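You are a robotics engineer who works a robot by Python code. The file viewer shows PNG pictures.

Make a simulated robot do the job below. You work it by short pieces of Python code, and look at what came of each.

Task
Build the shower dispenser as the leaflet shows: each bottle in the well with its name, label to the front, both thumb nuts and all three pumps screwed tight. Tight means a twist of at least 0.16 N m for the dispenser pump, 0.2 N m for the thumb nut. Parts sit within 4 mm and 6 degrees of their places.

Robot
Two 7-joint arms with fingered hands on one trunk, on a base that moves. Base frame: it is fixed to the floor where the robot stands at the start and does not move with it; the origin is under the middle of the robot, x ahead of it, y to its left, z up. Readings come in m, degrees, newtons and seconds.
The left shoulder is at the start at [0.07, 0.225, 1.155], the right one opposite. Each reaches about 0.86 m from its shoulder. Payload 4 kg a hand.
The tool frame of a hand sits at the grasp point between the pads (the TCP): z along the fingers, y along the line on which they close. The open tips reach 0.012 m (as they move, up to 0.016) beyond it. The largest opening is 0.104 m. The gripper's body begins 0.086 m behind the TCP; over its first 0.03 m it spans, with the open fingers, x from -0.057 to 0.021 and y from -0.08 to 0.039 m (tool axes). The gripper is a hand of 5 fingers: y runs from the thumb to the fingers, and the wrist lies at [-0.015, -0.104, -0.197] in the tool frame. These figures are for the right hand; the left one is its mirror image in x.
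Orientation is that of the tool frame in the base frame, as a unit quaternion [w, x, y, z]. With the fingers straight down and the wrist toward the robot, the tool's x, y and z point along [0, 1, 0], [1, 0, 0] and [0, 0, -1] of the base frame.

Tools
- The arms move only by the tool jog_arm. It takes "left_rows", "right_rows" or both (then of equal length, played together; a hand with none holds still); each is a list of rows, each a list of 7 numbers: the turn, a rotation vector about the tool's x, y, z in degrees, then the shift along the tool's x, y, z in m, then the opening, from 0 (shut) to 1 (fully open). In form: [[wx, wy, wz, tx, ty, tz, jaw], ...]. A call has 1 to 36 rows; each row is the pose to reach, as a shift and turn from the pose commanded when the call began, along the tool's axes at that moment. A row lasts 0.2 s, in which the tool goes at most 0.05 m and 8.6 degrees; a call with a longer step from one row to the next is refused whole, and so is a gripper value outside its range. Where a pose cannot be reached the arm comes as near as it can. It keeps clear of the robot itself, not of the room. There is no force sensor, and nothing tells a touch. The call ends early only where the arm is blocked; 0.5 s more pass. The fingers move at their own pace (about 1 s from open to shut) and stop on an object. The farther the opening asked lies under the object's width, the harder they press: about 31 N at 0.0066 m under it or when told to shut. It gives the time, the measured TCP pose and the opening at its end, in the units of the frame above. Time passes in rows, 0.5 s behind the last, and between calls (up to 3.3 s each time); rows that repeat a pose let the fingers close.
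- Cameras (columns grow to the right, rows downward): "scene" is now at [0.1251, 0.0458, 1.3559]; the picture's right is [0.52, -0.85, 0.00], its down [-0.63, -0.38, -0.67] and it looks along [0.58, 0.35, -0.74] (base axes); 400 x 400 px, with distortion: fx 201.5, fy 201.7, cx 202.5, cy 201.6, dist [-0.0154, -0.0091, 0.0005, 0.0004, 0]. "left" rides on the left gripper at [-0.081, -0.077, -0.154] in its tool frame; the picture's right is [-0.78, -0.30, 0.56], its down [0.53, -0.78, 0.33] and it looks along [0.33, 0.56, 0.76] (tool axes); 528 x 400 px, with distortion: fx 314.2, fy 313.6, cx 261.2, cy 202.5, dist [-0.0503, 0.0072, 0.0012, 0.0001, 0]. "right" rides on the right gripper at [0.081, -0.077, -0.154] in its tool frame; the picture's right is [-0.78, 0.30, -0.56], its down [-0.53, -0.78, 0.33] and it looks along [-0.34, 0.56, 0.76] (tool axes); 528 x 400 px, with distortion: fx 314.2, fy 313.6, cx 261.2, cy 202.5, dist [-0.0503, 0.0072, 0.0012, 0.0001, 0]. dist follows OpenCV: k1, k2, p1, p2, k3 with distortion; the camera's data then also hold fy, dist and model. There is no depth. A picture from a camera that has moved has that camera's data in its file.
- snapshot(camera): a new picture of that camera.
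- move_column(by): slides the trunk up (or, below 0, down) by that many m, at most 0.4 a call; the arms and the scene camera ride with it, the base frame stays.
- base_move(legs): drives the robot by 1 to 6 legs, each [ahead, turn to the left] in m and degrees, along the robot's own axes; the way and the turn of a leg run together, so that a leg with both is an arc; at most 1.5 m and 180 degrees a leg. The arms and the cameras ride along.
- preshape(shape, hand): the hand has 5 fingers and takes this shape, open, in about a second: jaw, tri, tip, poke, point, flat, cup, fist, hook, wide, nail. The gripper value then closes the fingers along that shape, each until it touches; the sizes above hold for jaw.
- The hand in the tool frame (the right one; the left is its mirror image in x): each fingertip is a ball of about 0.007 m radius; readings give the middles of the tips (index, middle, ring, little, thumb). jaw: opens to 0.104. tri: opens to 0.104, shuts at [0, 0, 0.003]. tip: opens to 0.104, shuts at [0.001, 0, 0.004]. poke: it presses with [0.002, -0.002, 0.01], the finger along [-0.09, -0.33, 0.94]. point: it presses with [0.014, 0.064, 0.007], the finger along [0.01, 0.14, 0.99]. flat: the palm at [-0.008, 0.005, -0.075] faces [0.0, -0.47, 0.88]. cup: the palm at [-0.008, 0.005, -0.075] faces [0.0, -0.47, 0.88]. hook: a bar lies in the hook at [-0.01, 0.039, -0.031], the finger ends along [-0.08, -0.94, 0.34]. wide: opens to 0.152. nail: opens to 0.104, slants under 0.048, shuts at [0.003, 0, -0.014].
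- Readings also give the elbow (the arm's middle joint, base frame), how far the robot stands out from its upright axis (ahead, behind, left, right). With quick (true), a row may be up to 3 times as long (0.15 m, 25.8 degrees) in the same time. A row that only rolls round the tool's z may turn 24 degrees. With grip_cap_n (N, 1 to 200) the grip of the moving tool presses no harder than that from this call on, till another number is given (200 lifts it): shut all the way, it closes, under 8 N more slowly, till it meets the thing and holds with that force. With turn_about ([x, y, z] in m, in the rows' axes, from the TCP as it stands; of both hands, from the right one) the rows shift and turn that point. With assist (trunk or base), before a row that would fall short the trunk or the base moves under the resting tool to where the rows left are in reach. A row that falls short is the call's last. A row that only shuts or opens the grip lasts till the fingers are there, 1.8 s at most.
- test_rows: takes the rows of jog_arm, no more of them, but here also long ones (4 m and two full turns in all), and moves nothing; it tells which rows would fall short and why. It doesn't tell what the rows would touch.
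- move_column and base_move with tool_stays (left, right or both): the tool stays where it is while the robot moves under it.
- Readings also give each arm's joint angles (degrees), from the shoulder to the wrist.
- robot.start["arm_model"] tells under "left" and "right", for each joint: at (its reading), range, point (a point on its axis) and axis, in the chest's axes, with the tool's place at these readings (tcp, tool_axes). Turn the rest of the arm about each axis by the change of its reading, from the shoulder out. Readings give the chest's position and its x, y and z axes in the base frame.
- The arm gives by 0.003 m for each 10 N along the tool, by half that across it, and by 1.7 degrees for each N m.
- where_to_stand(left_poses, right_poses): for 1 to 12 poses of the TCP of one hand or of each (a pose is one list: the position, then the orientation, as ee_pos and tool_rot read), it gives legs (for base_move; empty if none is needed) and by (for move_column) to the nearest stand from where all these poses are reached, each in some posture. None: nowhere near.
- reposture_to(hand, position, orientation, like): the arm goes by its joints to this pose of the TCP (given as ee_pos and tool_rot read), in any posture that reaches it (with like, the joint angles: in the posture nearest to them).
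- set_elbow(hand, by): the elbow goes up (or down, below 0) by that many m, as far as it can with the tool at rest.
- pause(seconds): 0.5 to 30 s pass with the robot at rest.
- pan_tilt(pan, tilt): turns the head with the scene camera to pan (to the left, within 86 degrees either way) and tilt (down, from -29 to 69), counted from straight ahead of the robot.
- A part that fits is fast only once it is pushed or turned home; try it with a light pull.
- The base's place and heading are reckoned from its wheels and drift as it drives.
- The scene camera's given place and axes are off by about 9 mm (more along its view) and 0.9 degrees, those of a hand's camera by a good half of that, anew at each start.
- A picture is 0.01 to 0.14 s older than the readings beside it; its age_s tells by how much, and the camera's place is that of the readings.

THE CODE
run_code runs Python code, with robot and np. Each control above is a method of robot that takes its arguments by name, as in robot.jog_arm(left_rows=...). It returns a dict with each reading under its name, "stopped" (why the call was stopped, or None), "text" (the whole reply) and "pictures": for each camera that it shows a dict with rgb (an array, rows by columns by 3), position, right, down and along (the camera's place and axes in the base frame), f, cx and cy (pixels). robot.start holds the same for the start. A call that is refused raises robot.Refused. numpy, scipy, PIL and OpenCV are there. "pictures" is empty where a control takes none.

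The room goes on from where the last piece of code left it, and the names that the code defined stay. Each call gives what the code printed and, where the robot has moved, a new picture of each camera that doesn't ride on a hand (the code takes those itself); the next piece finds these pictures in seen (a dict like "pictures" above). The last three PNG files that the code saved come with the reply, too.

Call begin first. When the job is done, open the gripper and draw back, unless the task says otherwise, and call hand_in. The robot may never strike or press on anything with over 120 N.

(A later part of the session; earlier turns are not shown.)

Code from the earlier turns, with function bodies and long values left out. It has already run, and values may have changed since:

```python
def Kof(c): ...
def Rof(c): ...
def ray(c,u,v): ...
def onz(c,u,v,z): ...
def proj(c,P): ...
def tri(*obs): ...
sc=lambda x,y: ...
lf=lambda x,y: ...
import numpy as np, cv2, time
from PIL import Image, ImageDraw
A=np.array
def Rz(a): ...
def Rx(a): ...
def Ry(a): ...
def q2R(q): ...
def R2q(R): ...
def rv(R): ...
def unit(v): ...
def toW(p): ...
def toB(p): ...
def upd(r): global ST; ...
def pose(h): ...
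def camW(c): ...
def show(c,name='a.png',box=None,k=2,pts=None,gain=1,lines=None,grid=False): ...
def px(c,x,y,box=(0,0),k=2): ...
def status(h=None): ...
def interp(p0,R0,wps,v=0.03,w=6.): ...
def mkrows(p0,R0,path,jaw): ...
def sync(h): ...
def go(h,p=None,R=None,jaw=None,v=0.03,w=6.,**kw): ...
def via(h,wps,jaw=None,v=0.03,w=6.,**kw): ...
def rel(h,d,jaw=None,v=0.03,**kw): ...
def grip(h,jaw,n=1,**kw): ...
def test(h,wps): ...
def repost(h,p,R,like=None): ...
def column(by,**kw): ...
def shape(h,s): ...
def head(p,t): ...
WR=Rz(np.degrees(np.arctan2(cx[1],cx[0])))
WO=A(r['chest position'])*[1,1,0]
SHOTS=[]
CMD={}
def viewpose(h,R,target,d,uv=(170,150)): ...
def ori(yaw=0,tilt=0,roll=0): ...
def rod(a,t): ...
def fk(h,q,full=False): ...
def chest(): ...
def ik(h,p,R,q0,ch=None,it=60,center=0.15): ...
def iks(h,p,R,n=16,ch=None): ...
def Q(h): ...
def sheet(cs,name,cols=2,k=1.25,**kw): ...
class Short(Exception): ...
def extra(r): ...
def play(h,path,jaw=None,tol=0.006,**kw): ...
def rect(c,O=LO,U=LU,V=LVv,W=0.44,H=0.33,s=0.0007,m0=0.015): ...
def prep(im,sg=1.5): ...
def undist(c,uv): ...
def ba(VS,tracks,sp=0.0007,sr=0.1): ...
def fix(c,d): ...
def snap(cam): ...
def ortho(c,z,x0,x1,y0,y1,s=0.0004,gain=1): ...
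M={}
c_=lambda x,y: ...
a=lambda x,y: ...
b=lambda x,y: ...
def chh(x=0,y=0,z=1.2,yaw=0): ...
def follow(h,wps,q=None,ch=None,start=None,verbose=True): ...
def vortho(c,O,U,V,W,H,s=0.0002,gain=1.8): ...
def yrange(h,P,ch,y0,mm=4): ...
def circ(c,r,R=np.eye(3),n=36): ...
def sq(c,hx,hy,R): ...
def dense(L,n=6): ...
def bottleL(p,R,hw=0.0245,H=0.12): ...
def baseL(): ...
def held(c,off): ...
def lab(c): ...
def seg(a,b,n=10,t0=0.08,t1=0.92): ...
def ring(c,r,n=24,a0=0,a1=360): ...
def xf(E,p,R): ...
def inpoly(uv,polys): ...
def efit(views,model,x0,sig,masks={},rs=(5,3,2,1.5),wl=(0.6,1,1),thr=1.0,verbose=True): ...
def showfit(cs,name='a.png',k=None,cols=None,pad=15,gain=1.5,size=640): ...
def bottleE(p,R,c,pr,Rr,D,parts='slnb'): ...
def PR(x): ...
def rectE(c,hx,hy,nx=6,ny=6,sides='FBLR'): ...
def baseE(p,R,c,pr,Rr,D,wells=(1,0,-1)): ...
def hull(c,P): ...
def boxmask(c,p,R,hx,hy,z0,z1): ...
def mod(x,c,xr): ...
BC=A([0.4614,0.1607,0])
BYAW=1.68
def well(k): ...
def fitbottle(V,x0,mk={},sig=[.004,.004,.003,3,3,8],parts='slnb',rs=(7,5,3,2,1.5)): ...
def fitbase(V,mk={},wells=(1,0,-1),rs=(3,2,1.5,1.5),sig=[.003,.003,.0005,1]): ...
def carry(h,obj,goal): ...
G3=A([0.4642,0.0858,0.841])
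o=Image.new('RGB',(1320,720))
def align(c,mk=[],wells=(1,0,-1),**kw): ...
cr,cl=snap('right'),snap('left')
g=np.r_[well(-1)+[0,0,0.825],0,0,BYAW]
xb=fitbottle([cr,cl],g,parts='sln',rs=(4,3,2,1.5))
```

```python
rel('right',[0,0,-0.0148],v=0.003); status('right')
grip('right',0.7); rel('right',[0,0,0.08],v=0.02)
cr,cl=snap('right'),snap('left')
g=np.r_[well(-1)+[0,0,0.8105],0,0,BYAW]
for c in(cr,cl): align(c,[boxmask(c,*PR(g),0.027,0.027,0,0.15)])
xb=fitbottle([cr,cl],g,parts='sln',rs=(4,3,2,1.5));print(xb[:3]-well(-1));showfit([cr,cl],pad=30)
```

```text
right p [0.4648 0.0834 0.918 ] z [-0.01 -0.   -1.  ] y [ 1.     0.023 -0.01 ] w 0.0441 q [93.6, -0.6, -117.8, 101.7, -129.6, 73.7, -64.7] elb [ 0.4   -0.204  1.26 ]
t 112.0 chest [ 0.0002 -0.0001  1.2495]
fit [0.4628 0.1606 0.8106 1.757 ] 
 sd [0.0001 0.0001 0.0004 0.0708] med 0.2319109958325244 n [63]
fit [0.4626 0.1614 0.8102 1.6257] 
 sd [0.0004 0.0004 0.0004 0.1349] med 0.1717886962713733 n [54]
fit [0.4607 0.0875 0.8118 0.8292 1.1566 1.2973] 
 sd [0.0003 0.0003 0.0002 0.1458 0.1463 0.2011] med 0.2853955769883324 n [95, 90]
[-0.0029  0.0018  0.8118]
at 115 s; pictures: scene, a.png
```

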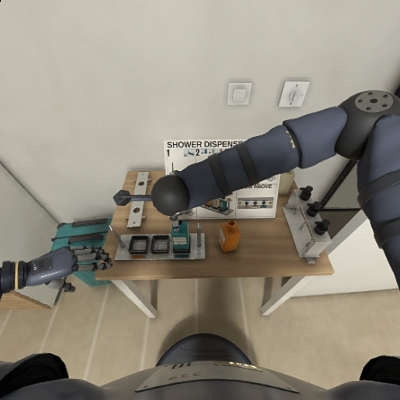

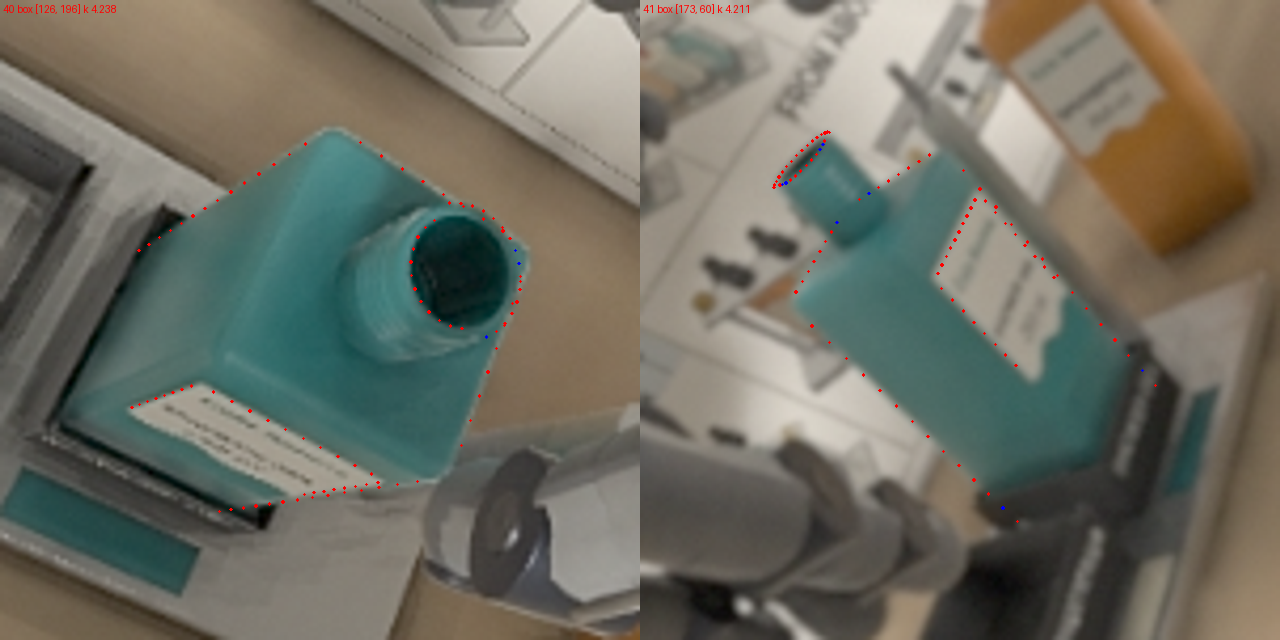

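```python
OY=106.6-180;OB=A([0.470,-0.0745,0.800])
V=[SHOTS[i] for i in(3,4,9,10,14,16,17)]
xo=fitbottle(V,np.r_[OB,0,0,OY],sig=[.003,.003,.0003,.01,.01,3],rs=(3,2,1.5))
wps=[([0.465,0.0,1.03],ori(-30)),(xo[:3]*[1,1,0]+[0,0,1.0],ori(xo[5])),(xo[:3]*[1,1,0]+[0,0,0.907],ori(xo[5])),(xo[:3]*[1,1,0]+[0,0,1.09],ori(xo[5])),([0.46,0.1,1.09],ori(-10)),(well(1)+[0,0,1.09],ori(BYAW)),(well(1)+[0,0,0.915],ori(BYAW))]
follow('right',wps);r=test('right',wps)
```

```text
fit [  0.4699  -0.0752   0.8017  -0.0076   0.0008 -73.7837] 
 sd [0.     0.     0.0001 0.0097 0.0097 0.1266] med 0.3512547027063841 n [67, 114, 88, 88, 114, 111, 111]
   [ 109.    7. -112.  110. -106.   90.  -46.] err 0.0 margin 25 elbow [ 0.38 -0.25  1.35]
   [ 108.    7. -120.  101.  -88.   96.  -18.] err 0.0 margin 19 elbow [ 0.39 -0.25  1.34]
   [  96.    5. -123.   96.  -98.   92.  -15.] err 0.0 margin 19 elbow [ 0.4  -0.24  1.27]
   [ 120.    9. -117.  102.  -78.   99.  -24.] err 0.0 margin 16 elbow [ 0.36 -0.26  1.41]
   [ 117.   -3. -107.  101. -101.   81.  -65.] err 0.0 margin 16 elbow [ 0.36 -0.19  1.4 ]
   [ 110.  -21. -102.   76. -104.   80.  -81.] err 0.0 margin 2 elbow [ 0.35 -0.09  1.35]
   [  83.  -22. -109.   71. -129.   78.  -76.] err 0.0129 margin 1 elbow [ 0.37 -0.08  1.21]
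right hand would fall short: row 7 (row 7: the arm would meet the robot's body; short by 0.015 m and 0.0 degrees; the last pose is in reach with the trunk moved by -0.05 m; with assist the robot looks for a place from which the rows are in reach)
right fingertips at the last pose, as now bent (base frame): [[0.46, 0.365, 0.911], [0.477, 0.358, 0.911], [0.475, 0.305, 0.97], [0.485, 0.301, 0.977], [0.438, 0.278, 0.912]]
at 115 s; pictures: scene
```

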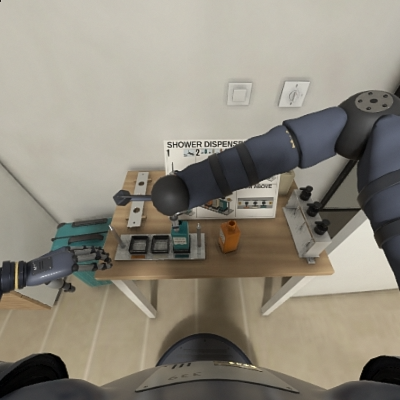

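```python
P=xo[:3]*[1,1,0];R=ori(xo[5])
via('right',[([0.465,0.085,1.04],ori(0)),([0.468,-0.03,1.04],ori(-50)),(P+[0,0,1.02],R),(P+[0,0,0.975],R)],jaw=0.8)
c=snap('right');x2=fitbottle([c],xo,sig=[.003,.003,.0003,.01,.01,3],rs=(3,2,1.5));print(pose('right')[0])
if np.linalg.norm(x2[:2]-xo[:2])<0.003:
    go('right',P+[0,0,0.906],v=0.02)
    w=grip('right',0.3,grip_cap_n=15); print(w,ST['right_fingertips'])
    rel('right',[0,0,0.04],v=0.012);go('right',P+[0,0,1.09]);print(ST['right_width'])
    c2=snap('right');sheet([c,c2],'a.png')
```

```text
fit [  0.4713  -0.0738   0.8022  -0.0056   0.0015 -72.0464] 
 sd [0.0001 0.0001 0.0002 0.0099 0.0099 0.221 ] med 0.3712461567799225 n [113]
[ 0.4688 -0.0752  0.9751]
0.0436 [[0.0079, 0.0283, 0.0039], [-0.0089, 0.0288, 0.0039], [-0.0252, -0.0068, -0.0594], [-0.035, -0.0071, -0.0661], [-0.0006, -0.031, 0.0026]]
0.0438
at 124 s; pictures: scene, a.png
```

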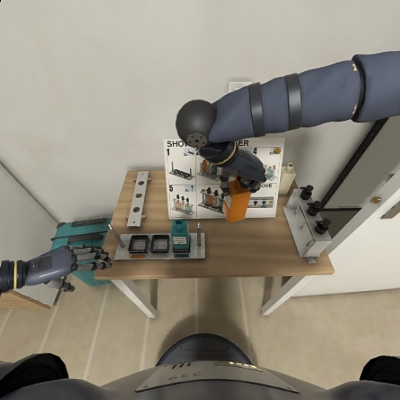

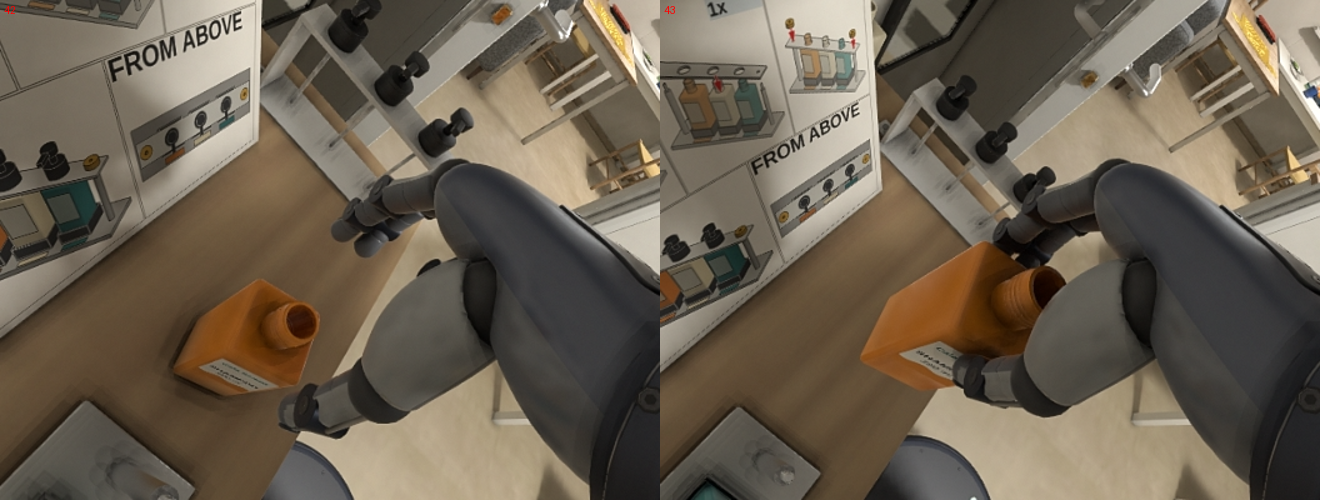

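```python
lib10='''
def drive(legs,**kw):
    r=upd(robot.base_move(legs=legs,**kw)); x=extra(r)
    if x: print('  msg:',x)
    sync('left');sync('right'); p,R=chest(); print('chest',p,'heading',round(float(np.degrees(np.arctan2(R[1,0],R[0,0]))),2))
def reframe(p_seen,yaw_seen,p_true,yaw_true):
    # change the work frame so that a thing seen at p_seen/yaw_seen lies at p_true/yaw_true
    global WR,WO
    cb={h:(toB(CMD[h][0]),WR@CMD[h][1]) for h in CMD}
    pb=toB(A(p_seen)*[1,1,0]);WR=WR@Rz(yaw_seen-yaw_true);WO=pb-WR@(A(p_true)*[1,1,0])
    for h in CMD: CMD[h]=(toW(cb[h][0]),WR.T@cb[h][1])
'''
exec(lib10)
go('right',[0.47,-0.05,1.09],ori(-18))
drive([[0,20]]); status()
wps=[(well(1)+[0,0,1.09],ori(BYAW))];wl=[([0.30,0.46,0.93],ori(-60,20))]
follow('right',wps+[(well(1)+[0,0,0.915],ori(BYAW))]);follow('left',wl)
via('left',wl);via('right',wps)
cr,cl=snap('right'),snap('left');cr['holds']=True
p,R=pose('right');mkb=lambda c:[boxmask(c,p-[0,0,0.106],np.eye(3),0.03,0.03,0,0.15),boxmask(c,well(-1)+[0,0,0.81],np.eye(3),0.027,0.027,0,0.15)]
x=fitbase([cr,cl],{c['id']:mkb(c) for c in(cr,cl)},wells=(1,0),rs=(7,5,3,2,1.5),sig=[.008,.008,.0005,2]);showfit([cr,cl])
```

```text
chest [ 0.0006 -0.0005  1.2482] heading 20.41
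left p [0.1835 0.3974 0.9288] z [ 0.268 -0.217 -0.939] y [ 0.719 -0.604  0.345] w 0.1039 q [-35.5, 37.2, 34.7, 123.9, 99.4, -74.1, -65.0] elb [-0.212  0.386  1.032]
right p [0.4596 0.1161 1.0901] z [-0.002 -0.    -1.   ] y [ 0.999  0.041 -0.002] w 0.0433 q [117.0, 21.1, -109.4, 119.6, -106.3, 85.4, -63.4] elb [ 0.447 -0.182  1.385]
t 128.1 chest [ 0.0006 -0.0005  1.2482]
   [ 114.    2. -108.   96. -103.   85.  -67.] err 0.0 margin 25 elbow [ 0.43 -0.07  1.38]
   [  93.   -2. -117.   91. -123.   80.  -57.] err 0.0 margin 21 elbow [ 0.44 -0.04  1.25]
   [  8.  53.  -2.  91. 109. -84. -78.] err 0.0 margin 27 elbow [-0.06  0.5   1.05]
fit [0.4621 0.1609 0.8113 1.6573] 
 sd [0.0002 0.0002 0.0002 0.1009] med 0.3025784330046484 n [40, 58]
at 131 s; pictures: scene, a.png
```

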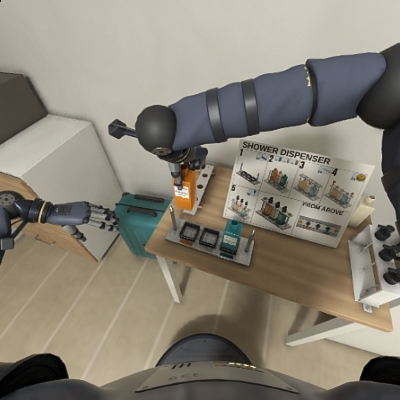

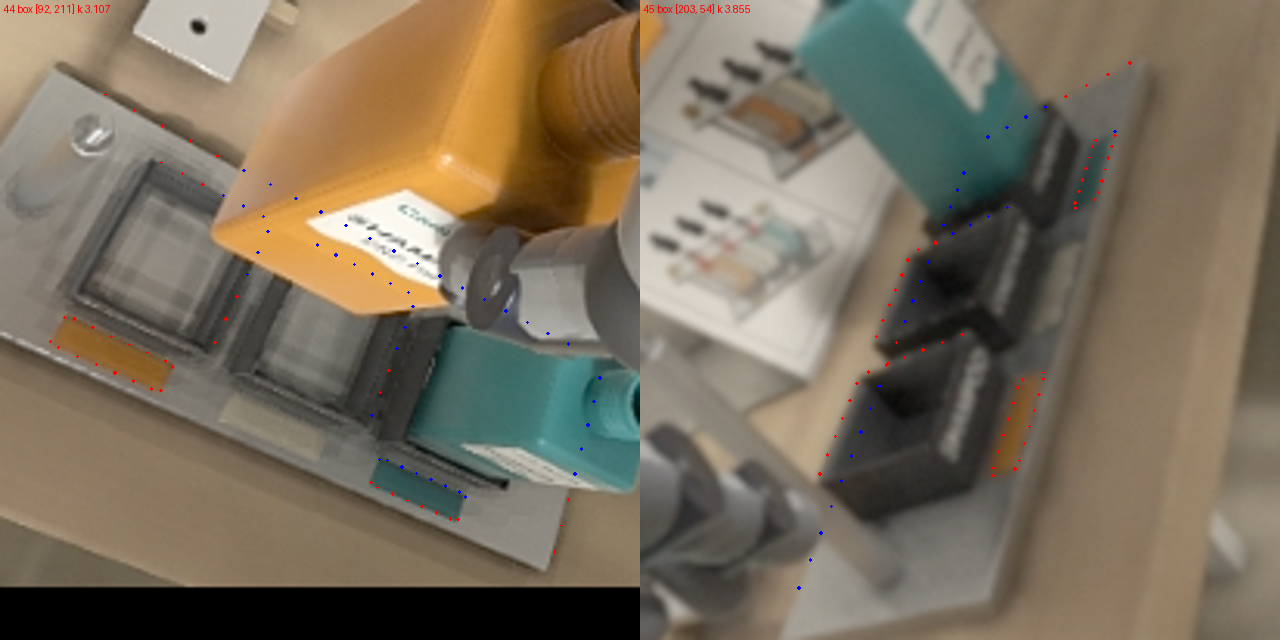

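```python
PLACED=[-1]
def bmask(c,extra_=[]): return [boxmask(c,well(k)+[0,0,0.81],Rz(BYAW),0.026,0.026,0.02,0.15) for k in PLACED]+extra_
def look_bottle(g,parts='slnb',name='a.png',rs=(6,4,3,2,1.5),holds=True):
    cr,cl=snap('right'),snap('left');cr['holds']=holds
    for c in(cr,cl): align(c,bmask(c,[boxmask(c,*PR(g),0.028,0.028,0,0.15)]),wells=[k for k in(1,0,-1) if k not in PLACED])
    xb=fitbottle([cr,cl],g,parts=parts,rs=rs);showfit([cr,cl],name,pad=30);return xb
go('right',well(1)+[0,0,0.952],v=0.02)
xb=look_bottle(np.r_[well(1)+[0,0,0.846],0,0,BYAW]);print(xb[:3]-well(1))
```

```text
fit [0.4611 0.1605 0.8103 1.6636] 
 sd [0.0001 0.0003 0.0004 0.0705] med 0.09999155715615894 n [36]
fit [0.4633 0.1611 0.8104 1.5911] 
 sd [0.0005 0.0009 0.0004 0.1807] med 0.2899031024580685 n [46]
fit [ 0.4569  0.241   0.8472  1.2256 -0.4285  4.0277] 
 sd [0.0002 0.0002 0.0001 0.0838 0.0961 0.2118] med 0.3674021129656049 n [59, 112]
[-0.0023  0.0053  0.8472]
at 133 s; pictures: scene, a.png
```

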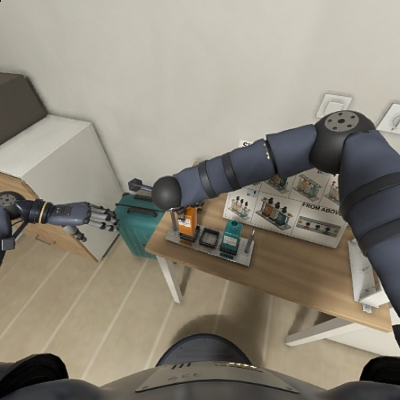

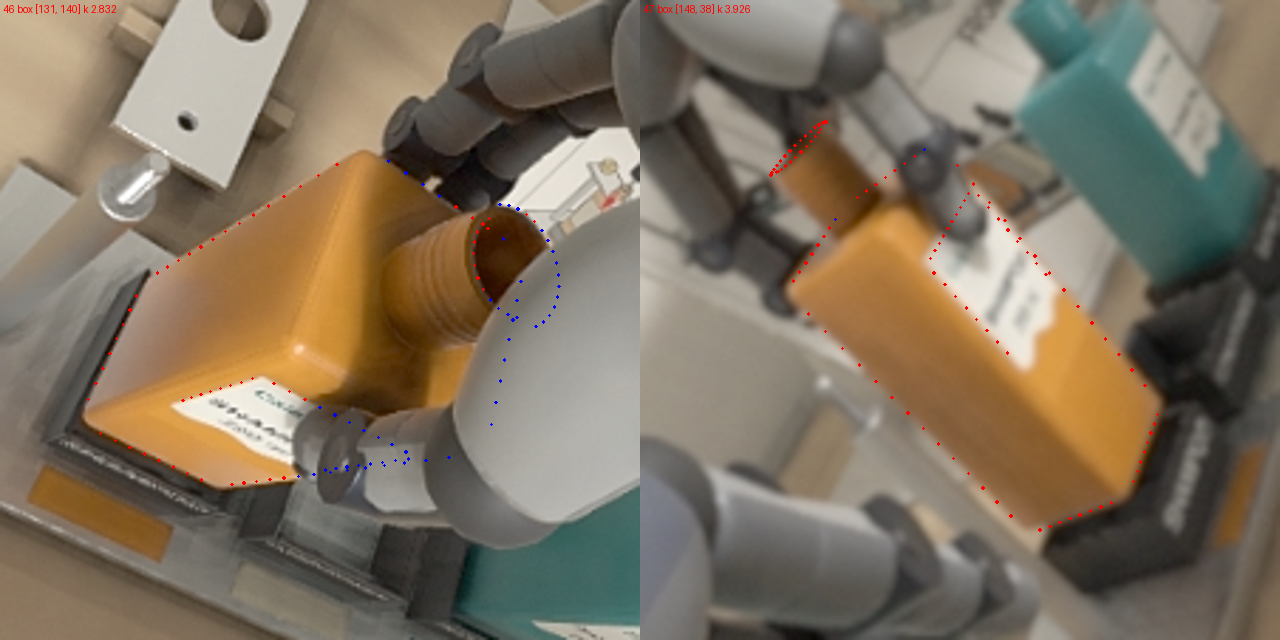

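```python
G=well(1)+[0,0,0.841]
go('right',*carry('right',PR(xb),(G,Rz(BYAW))),v=0.01)
xb=look_bottle(np.r_[G,0,0,BYAW],rs=(4,3,2,1.5));print(xb[:3]-well(1))
```

```text
fit [0.4633 0.1615 0.811  1.5885] 
 sd [0.0001 0.0003 0.0004 0.0686] med 0.14795733858292992 n [39]
fit [0.4659 0.1596 0.8107 1.4675] 
 sd [0.0005 0.0008 0.0004 0.1801] med 0.12083513176152752 n [44]
fit [0.458  0.2358 0.8397 0.363  0.1534 1.7203] 
 sd [0.0002 0.0002 0.0001 0.0901 0.0941 0.2113] med 0.39962225260227374 n [62, 111]
[-0.0012  0.0001  0.8397]
at 134 s; pictures: scene, a.png
```

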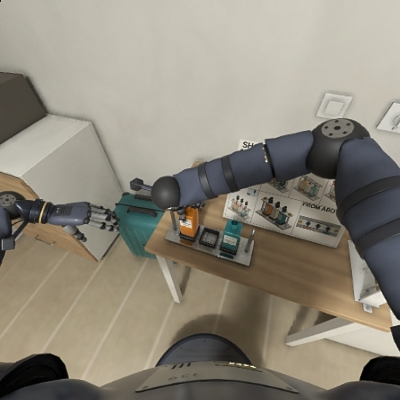

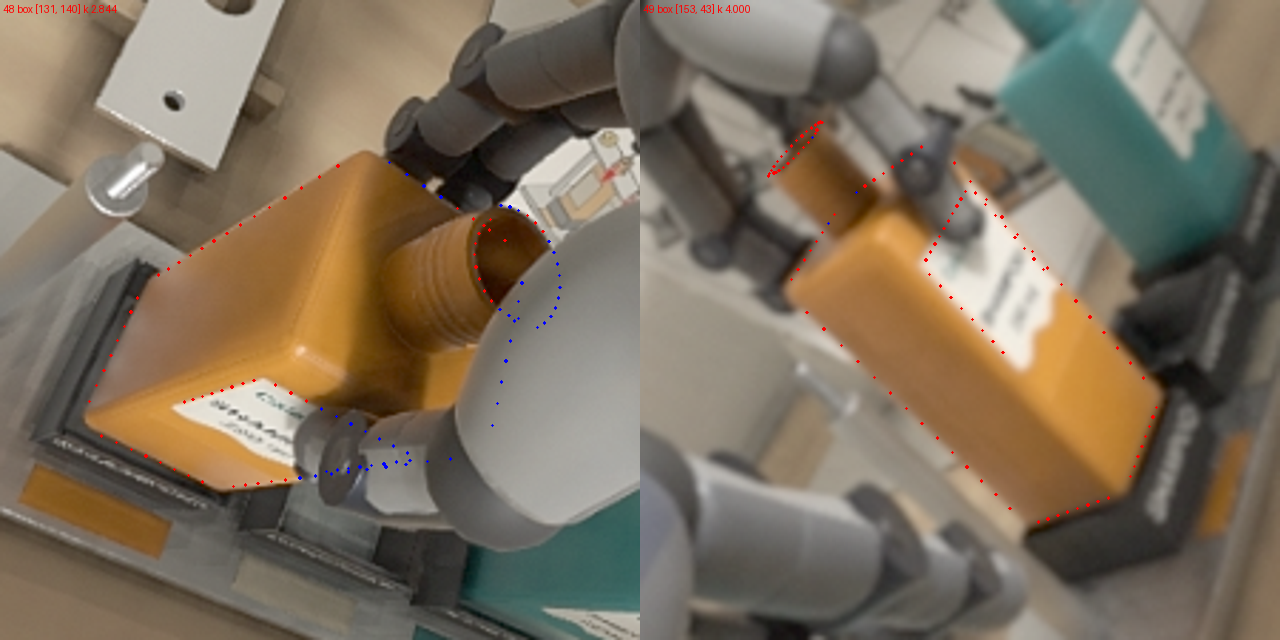

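```python
rel('right',[0.0008,0,-0.001],v=0.01)
for dz in(-0.012,-0.015):
    rel('right',[0,0,dz],v=0.003);print(pose('right')[0]-CMD['right'][0])
xb=look_bottle(np.r_[well(1)+[0,0,0.812],0,0,BYAW],parts='sln',rs=(4,3,2,1.5));print(xb[:3]-well(1))
```

```text
[-0.0009 -0.0002 -0.0025]
[-0.0017  0.0014 -0.0011]
fit [0.4604 0.1607 0.8102 1.4995] 
 sd [0.0001 0.0003 0.0004 0.0658] med 0.1369373671238564 n [36]
fit [0.462  0.1607 0.8104 1.3991] 
 sd [0.0005 0.0008 0.0004 0.1813] med 0.1317916797886141 n [42]
fit [0.4568 0.2377 0.8137 1.2795 1.0055 1.0971] 
 sd [0.0004 0.0003 0.0002 0.1494 0.171  0.199 ] med 0.33418100300062464 n [44, 92]
[-0.0024  0.002   0.8137]
at 137 s; pictures: scene, a.png
```

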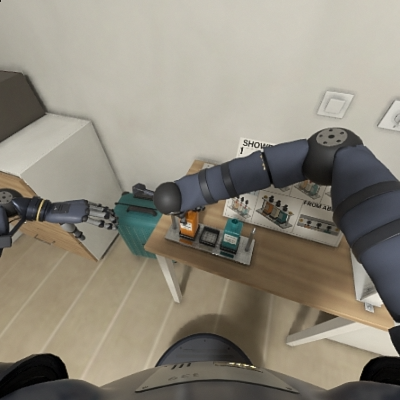

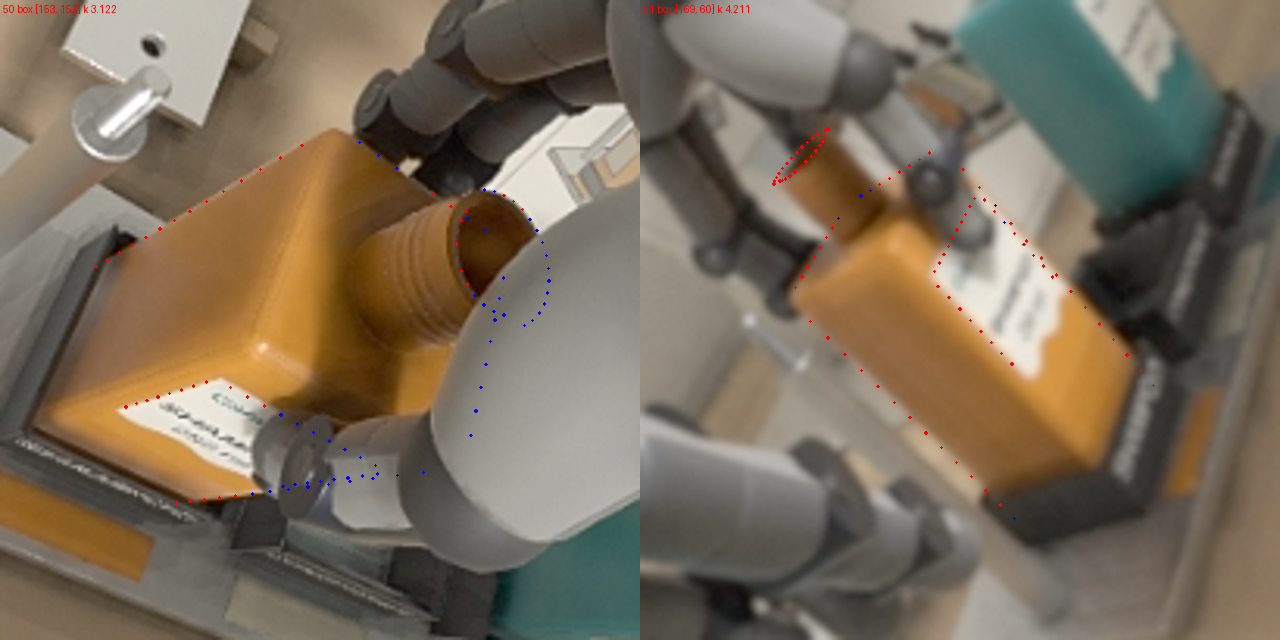

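```python
rel('right',[0,0,-0.0025],v=0.003);grip('right',0.7);rel('right',[0,0,0.09],v=0.02)
xb=look_bottle(np.r_[well(1)+[0,0,0.811],0,0,BYAW],parts='sln',rs=(4,3,2,1.5),holds=False);print(xb[:3]-well(1))
PLACED=[-1,1]
via('right',[(well(1)+[0,0,1.12],ori(BYAW)),([0.48,0.0,1.16],ori(20))])
go('left',[0.25,0.48,1.12],ori(-40,0))
drive([[0,-20.4]]);status()
k=1.25
for n,o in dict(TR=[px(SHOTS[2],469,172),px(SHOTS[8],461,42,k=k),px(SHOTS[9],1083-660,76,k=k),px(SHOTS[11],1007-660,192,k=k),px(SHOTS[10],465,18,k=k)],
  BR=[px(SHOTS[2],283,434),px(SHOTS[3],501,826,k=2.5),px(SHOTS[10],933,457,(0,80),4),px(SHOTS[11],172,578,(100,150),5)],
  TL=[px(SHOTS[5],1172-660,37,k=k),px(SHOTS[6],569,96,k=k),px(SHOTS[7],994-660,16,k=k),px(SHOTS[13],1026-660,99,k=k),px(SHOTS[19],1022-660,92,k=k)],
  BL=[px(SHOTS[5],842,637,k=4),px(SHOTS[6],750,418,(70,100),4),px(SHOTS[7],738,248,(0,160),4)],
  foot=[px(SHOTS[12],372,92,k=k),px(SHOTS[13],1091-660,197,k=k),px(SHOTS[19],1032-660,256,k=k),px(SHOTS[7],921-660,162,k=k)],
  latch=[px(SHOTS[42],500,13,k=k),px(SHOTS[43],1088-660,78,k=k),px(SHOTS[0],1137,592,k=3)]).items():
    M[n],e=tri(*o);print(n,M[n],e)
```

```text
fit [0.4633 0.1611 0.8101 1.6135] 
 sd [0.0001 0.0003 0.0004 0.082 ] med 0.10672684601230376 n [33]
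fit [0.463  0.1605 0.8105 1.3626] 
 sd [0.0005 0.0009 0.0004 0.18  ] med 0.16027337033053976 n [42]
fit [0.4561 0.2378 0.8115 1.0111 1.2646 1.0244] 
 sd [0.0003 0.0003 0.0002 0.154  0.1582 0.206 ] med 0.30857422211650676 n [95, 95]
[-0.0031  0.0022  0.8115]
chest [ 0.0016 -0.0013  1.2419] heading -0.17
left p [0.4031 0.3618 1.1203] z [ 0.  0. -1.] y [ 0.492 -0.871  0.   ] w 0.1039 q [11.0, 74.6, 14.8, 113.6, 107.5, -89.2, -32.6] elb [0.109 0.542 1.163]
right p [ 0.4478 -0.1656  1.1601] z [ 0.002  0.    -1.   ] y [ 1.    -0.016  0.002] w 0.072 q [114.9, 53.2, -92.4, 131.4, -103.6, 86.2, -100.5] elb [ 0.265 -0.475  1.331]
t 147.7 chest [ 0.0016 -0.0013  1.2419]
TR [ 0.7419 -0.2673  1.0659] [0.0015, 0.0003, 0.0006, 0.0007, 0.0009]
BR [ 0.5924 -0.2726  0.8069] [0.0011, 0.0004, 0.0006, 0.0002]
TL [0.7293 0.1519 1.0644] [0.0005, 0.001, 0.0013, 0.0003, 0.0006]
BL [0.5785 0.1475 0.8065] [0.0003, 0.0005, 0.0005]
foot [0.7721 0.1526 0.7998] [0.0002, 0.0007, 0.0013, 0.0011]
latch [ 0.5218 -0.5122  0.9989] [0.0008, 0.0007, 0.0003]
at 148 s; pictures: scene, a.png
```

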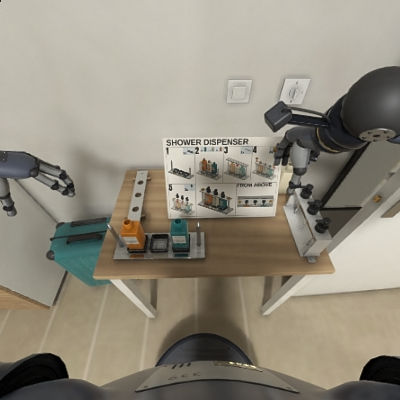

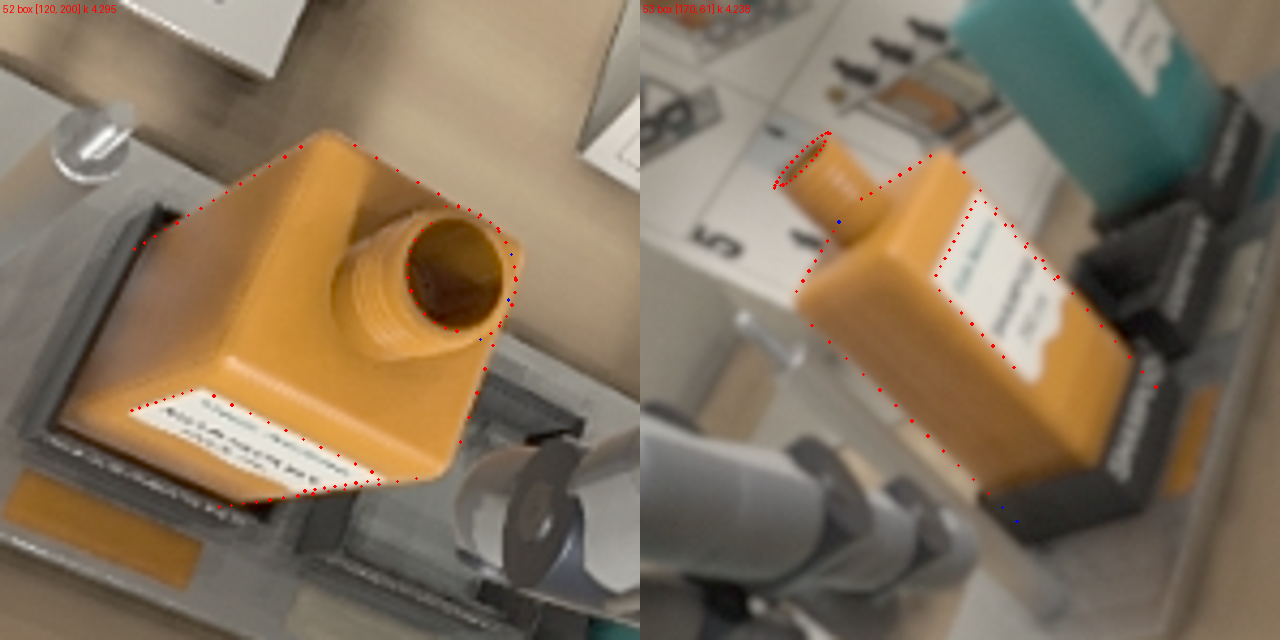

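```python
lib11='''
def dbox(P,c,hs,R=np.eye(3)):
    d=np.abs((P-A(c))@R)-A(hs); return np.linalg.norm(np.maximum(d,0),axis=1)+np.minimum(d.max(1),0)
_u=unit(M['TL']-M['TR']+M['BL']-M['BR']);_v=unit(M['TL']+M['TR']-M['BL']-M['BR']);_n=unit(np.cross(_u,_v));_v=np.cross(_n,_u)
OBS={'leaf':((M['TL']+M['TR']+M['BL']+M['BR'])/4,[0.21,0.15,0.003],A([_u,_v,_n]).T),
 'door':([0.535,-0.95,1],[0.022,0.44,1],Rz(1.7)),'handle':([0.49,-0.64,1.01],[0.06,0.09,0.03],np.eye(3)),
 'wall':([1.0,0,1],[0.105,2,1],Rz(1.7)),'switch':([0.89,-0.26,1.17],[0.025,0.16,0.08],np.eye(3)),'mirror':([0.9,-0.75,1.2],[0.03,0.25,0.8],np.eye(3)),
 'pumps':([0.54,-0.353,0.88],[0.115,0.035,0.087],Rz(1.7)),'disp':([0.4614,0.1607,0.88],[0.03,0.155,0.08],Rz(1.7)),'table':([0.63,-0.025,0.78],[0.26,0.4,0.02],Rz(1.7))}
def spheres(h,q,ch=None):
    cp,cR=chest() if ch is None else ch
    p,R,ps,ax=fk(h,q,True);ps=ps@cR.T+cp;p=cR@p+cp;R=cR@R;s=1 if h=='right' else -1
    T=lambda L:A(L)*[s,1,1]@R.T+p
    return {'upper':(np.linspace(ps[1],ps[3],8),0.06),'fore':(np.linspace(ps[3],ps[5],10),0.048),'wrist':(np.linspace(ps[5],T([[-0.015,-0.04,-0.12]])[0],4),0.04),
      'cam':(T([[0.081,-0.077,-0.158],[0.06,-0.07,-0.16]]),0.03),'palm':(T([[x,y,z] for x in(-0.04,0.005) for y,z in((-0.055,-0.1),(0.02,-0.1),(0.04,-0.06),(-0.04,-0.06))]),0.02)}
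def clear(h,q=None,ch=None,skip=()):
    q=Q(h) if q is None else q;out={}
    for n,(P,r) in spheres(h,q,ch).items():
        for o,b in OBS.items():
            if o not in skip: out[n+'-'+o]=float(dbox(P,*b).min()-r)
    return out
def worst(d,n=3): return [(k,round(v,3)) for k,v in sorted(d.items(),key=lambda x:x[1])[:n]]
def follow(h,wps,q=None,ch=None,start=None,verbose=True,skip=()):
    q=Q(h) if q is None else q; p0,R0=CMD[h] if start is None else start; wm=99;emax=0
    for w in wps:
        cl={};mm=99
        for p,R in interp(p0,R0,[w],0.04,10):
            q,e,m,el=ik(h,p,R,q,ch,it=14); mm=min(mm,m); emax=max(emax,e)
            for k,v in clear(h,q,ch,skip).items(): cl[k]=min(cl.get(k,9),v)
        p0,R0=A(w[0],float),w[1];wm=min(wm,mm)
        if verbose: print('  ',q.round().astype(int),'err',round(emax,3),'m',round(mm),'el',el.round(2),worst(cl))
    return q,emax,wm
'''
exec(lib11)
V=[SHOTS[i] for i in(2,11)]
xc=fitbottle(V,[0.7405,-0.327,0.801,0,0,-1.5],sig=[.003,.003,.0003,.01,.01,3],parts='snb',rs=(3,2,1.5));showfit(V)
P=xc[:3]*[1,1,0];R=ori(xc[5])
wps=[([0.6,-0.33,1.16],R),(P+[-0.01,-0.03,1.12],R),(P+[0,-0.02,0.99],R),(P+[0,0,0.975],R),(P+[0,0,0.906],R)]
follow('right',wps);r=test('right',wps)
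```

```text
fit [ 0.7417 -0.3274  0.801  -0.0015 -0.0002  0.4279] 
 sd [0.0002 0.0001 0.0003 0.01   0.01   0.4339] med 0.16447282653379788 n [86, 83]
   [ 107   61  -92   97 -102   71 -143] err 0.0 m 17 el [ 0.24 -0.51  1.29] [('fore-door', 0.095), ('palm-door', 0.119), ('wrist-door', 0.124)]
   [  99   42  -92   57  -97   61 -163] err 0.0 m 9 el [ 0.33 -0.43  1.28] [('fore-door', 0.061), ('palm-switch', 0.073), ('wrist-door', 0.111)]
   [  87   40  -95   55 -100   47 -160] err 0.0 m 10 el [ 0.34 -0.42  1.23] [('palm-leaf', 0.058), ('fore-door', 0.063), ('palm-switch', 0.066)]
   [  86   39  -96   57 -102   46 -156] err 0.0 m 16 el [ 0.34 -0.42  1.22] [('palm-leaf', 0.037), ('wrist-leaf', 0.049), ('palm-pumps', 0.062)]
   [  80   36  -98   51 -102   39 -156] err 0.0 m 16 el [ 0.34 -0.4   1.19] [('palm-pumps', 0.027), ('cam-leaf', 0.028), ('palm-leaf', 0.034)]
every row is in reach
right fingertips at the last pose, as now bent (base frame): [[1.088, 0.418, 0.901], [1.105, 0.412, 0.901], [1.102, 0.359, 0.96], [1.112, 0.355, 0.967], [1.065, 0.334, 0.902]]
at 148 s; pictures: scene, a.png
```

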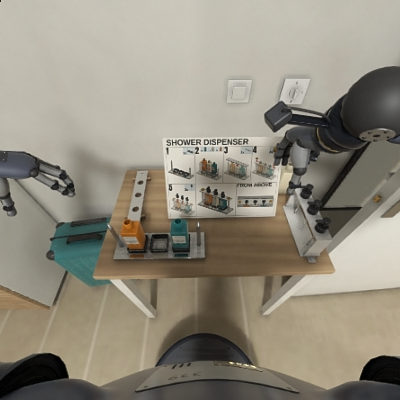

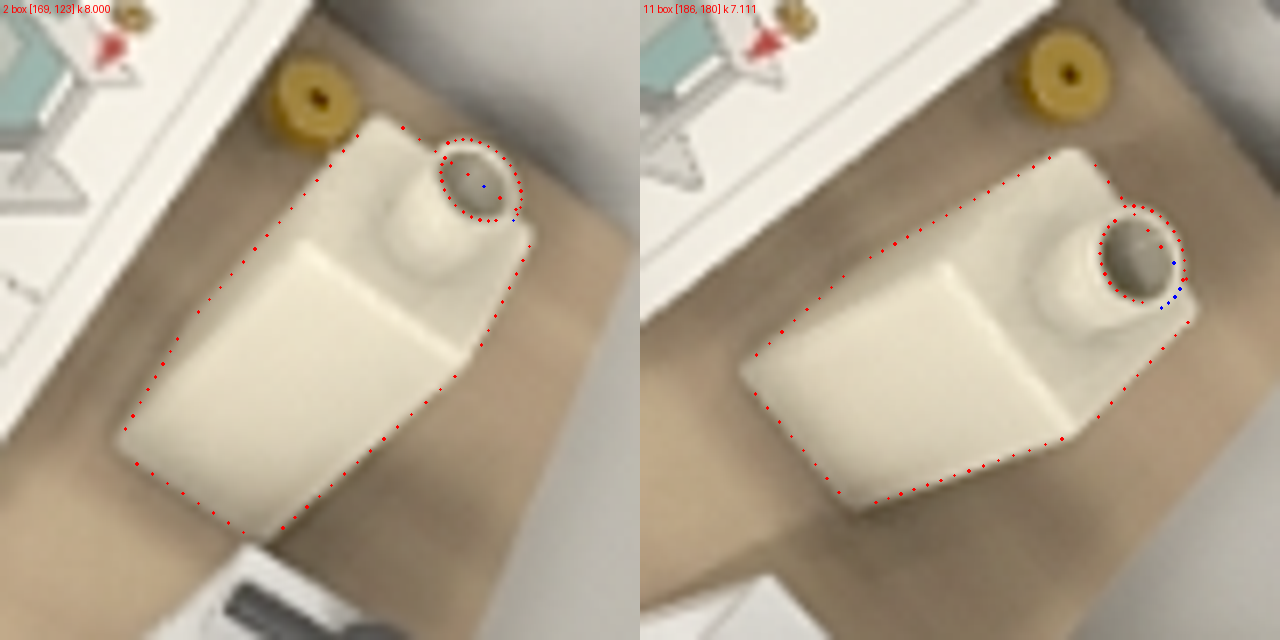

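```python
grip('right',0.78)
for w in wps[:4]:
    go('right',*w); print(Q('right'),worst(clear('right')))
c=snap('right');x2=fitbottle([c],xc,sig=[.003,.003,.0003,.01,.01,3],parts='snb',rs=(3,2,1.5));print(pose('right')[0]);show(c,'a.png',k=2.4,pts=c['fit'][0])
```

```text
[ 107.5   61.4  -93.6   96.1 -101.7   70.3 -143.4] [('fore-door', 0.094), ('palm-door', 0.118), ('wrist-door', 0.123)]
[  98.4   42.   -91.8   57.   -96.8   60.8 -163.2] [('fore-door', 0.064), ('palm-switch', 0.073), ('palm-wall', 0.113)]
[  86.6   39.5  -95.4   54.3  -99.4   46.8 -160.3] [('palm-leaf', 0.057), ('wrist-leaf', 0.07), ('fore-door', 0.072)]
[  85.6   37.9  -96.3   55.1 -101.7   45.6 -156.6] [('palm-leaf', 0.036), ('wrist-leaf', 0.047), ('palm-pumps', 0.063)]
fit [ 0.7397 -0.3267  0.8016 -0.0001  0.0022 -0.5513] 
 sd [0.0001 0.0001 0.0003 0.01   0.0099 0.5096] med 0.46240307329037933 n [80]
[ 0.7435 -0.3284  0.9736]
at 154 s; pictures: scene, a.png
```

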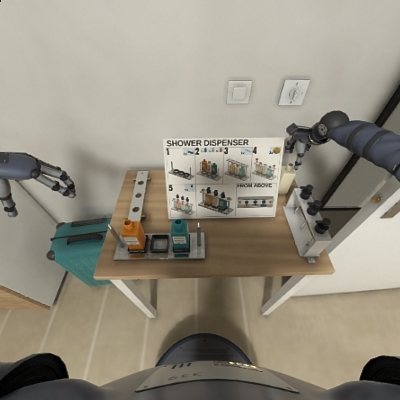

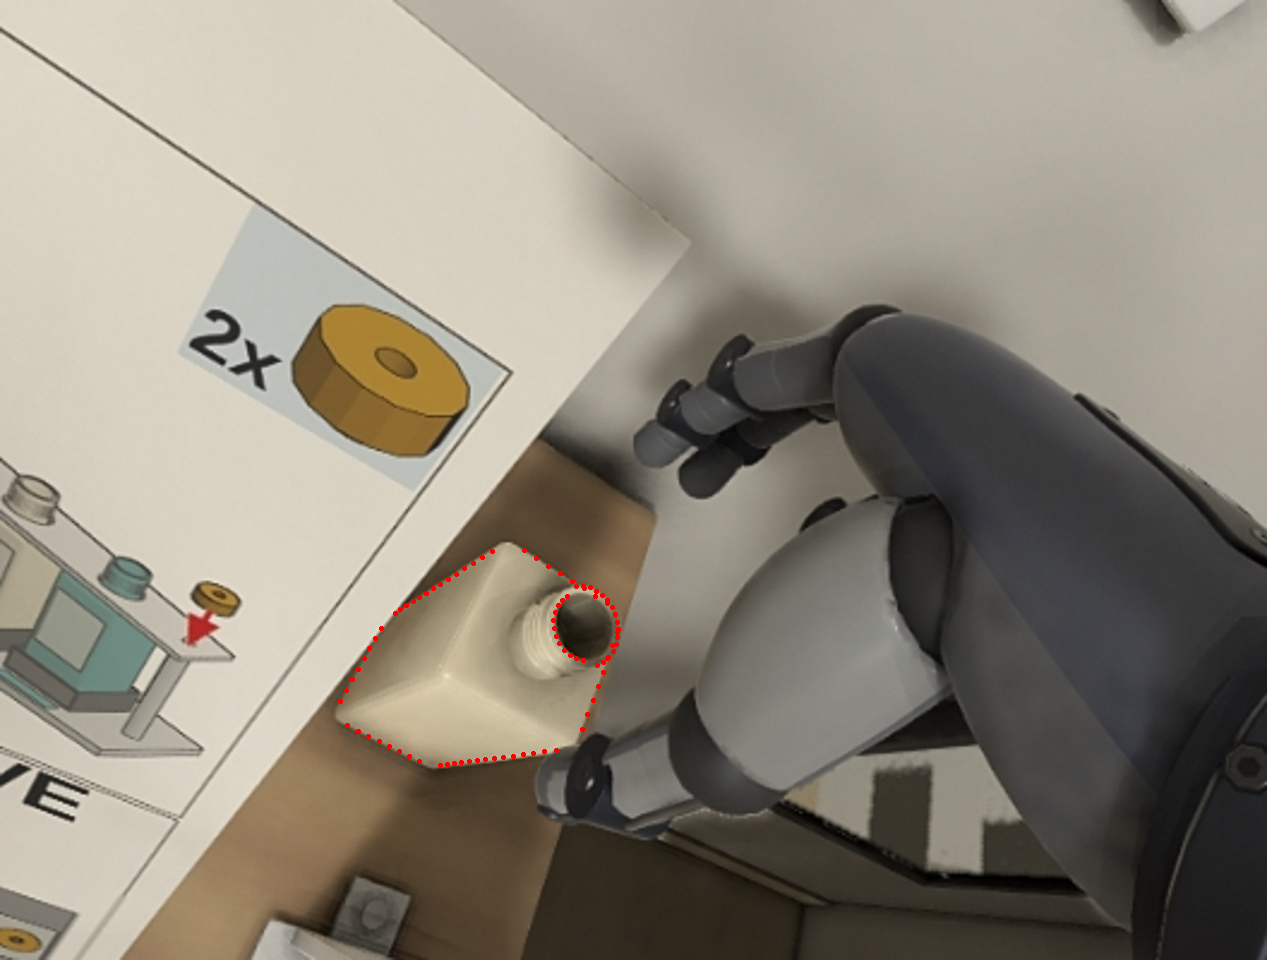

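```python
P=A([0.7388,-0.3262,0]);R=ori(0)
via('right',[(P+[0,0,0.97],R),(P+[0,0,0.906],R)],v=0.015)
w=grip('right',0.3,grip_cap_n=15); print(w,ST['right_fingertips'])
assert 0.04<w<0.05
rel('right',[0,0,0.03],v=0.012)
via('right',[(P+[0,-0.02,1.0],R),(P+[-0.01,-0.025,1.12],R),([0.6,-0.3,1.12],R),([0.47,-0.13,1.10],R)],v=0.025)
print(ST['right_width'])
go('right',R=ori(-100))
c=snap('scene');show(c,'a.png',(170,130,300,260),8,gain=1.3)
```

```text
0.0437 [[0.0093, 0.0289, 0.004], [-0.0095, 0.0289, 0.0042], [-0.025, -0.0076, -0.0617], [-0.0355, -0.0085, -0.0667], [0.0007, -0.0309, 0.0027]]
0.0424
at 167 s; pictures: scene, a.png
```

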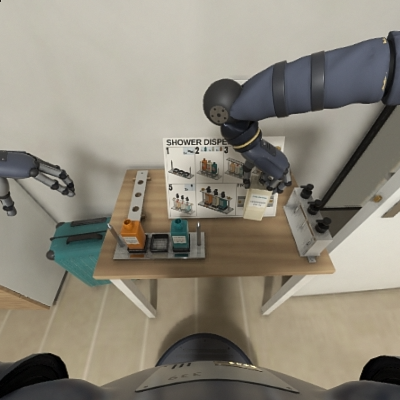

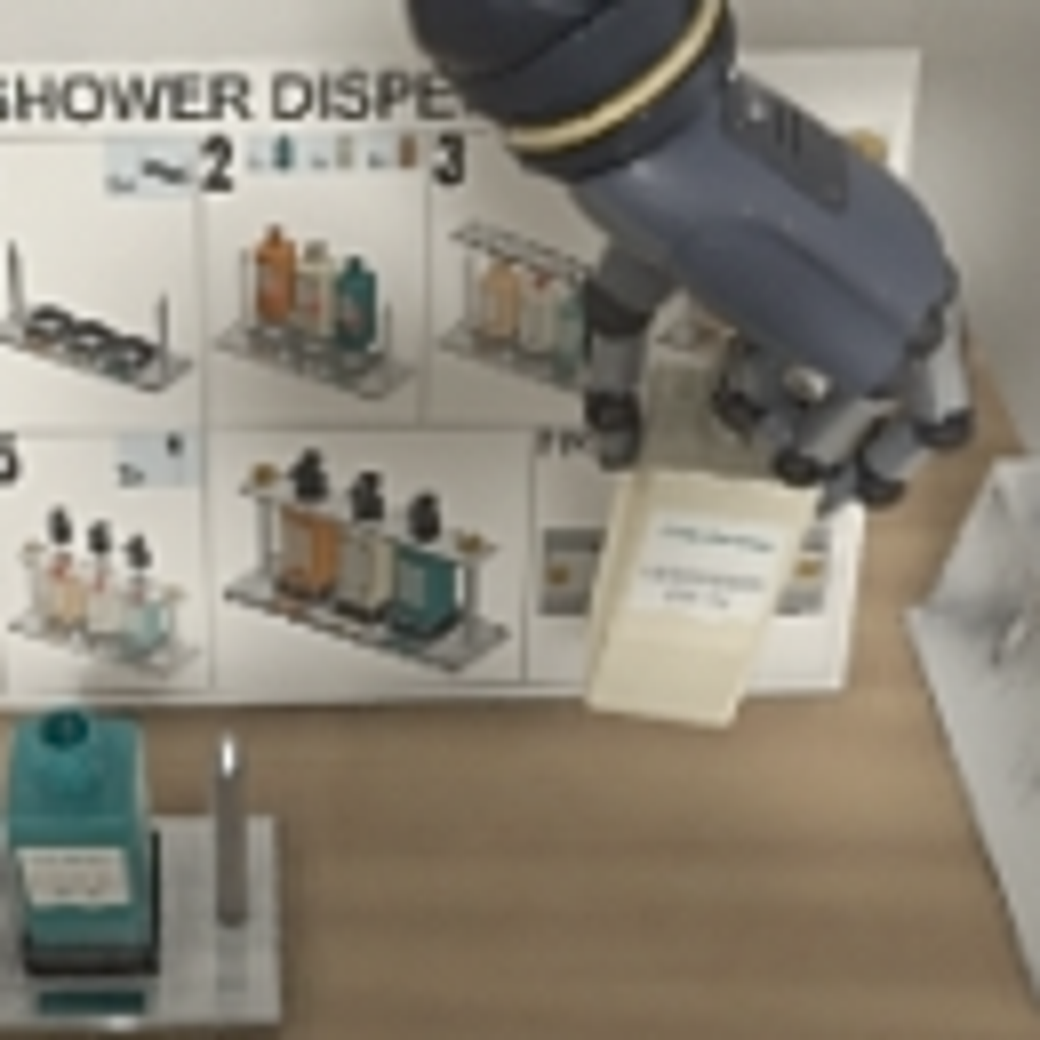

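```python
go('right',[0.46,-0.13,0.925],v=0.025)
c=snap('right');c['holds']=True
x2=fitbottle([c],[0.46,-0.13,0.82,0,0,-100],parts='snb',sig=[.003,.003,.002,2,2,4],rs=(5,3,2,1.5));showfit([c],'b.png')
assert abs(x2[3])<4 and abs(x2[4])<4 and abs(x2[2]-0.82)<0.005
rel('right',[0,0,-0.0195],v=0.004);print(pose('right')[0]-CMD['right'][0])
grip('right',0.8);rel('right',[0,0,0.08],v=0.02)
go('right',R=ori(-10));c=snap('right')
x2=fitbottle([c],[0.46,-0.13,0.801,0,0,-10],sig=[.003,.003,.0003,.01,.01,3],parts='snb',rs=(5,3,2,1.5));print(pose('right')[0]);showfit([c],size=900)
```

```text
fit [   0.4586   -0.127     0.8226   -1.0021   -0.5177 -101.2374] 
 sd [0.0002 0.0002 0.0008 0.136  0.2404 0.4749] med 0.1493628547733089 n [44]
[ 0.0025 -0.0005 -0.0012]
fit [  0.4582  -0.127    0.8016   0.0024   0.0012 -10.6349] 
 sd [0.0001 0.0001 0.0003 0.01   0.0099 0.4175] med 0.4138078848367761 n [80]
[ 0.4603 -0.1307  0.9857]
at 177 s; pictures: scene, b.png, a.png
```

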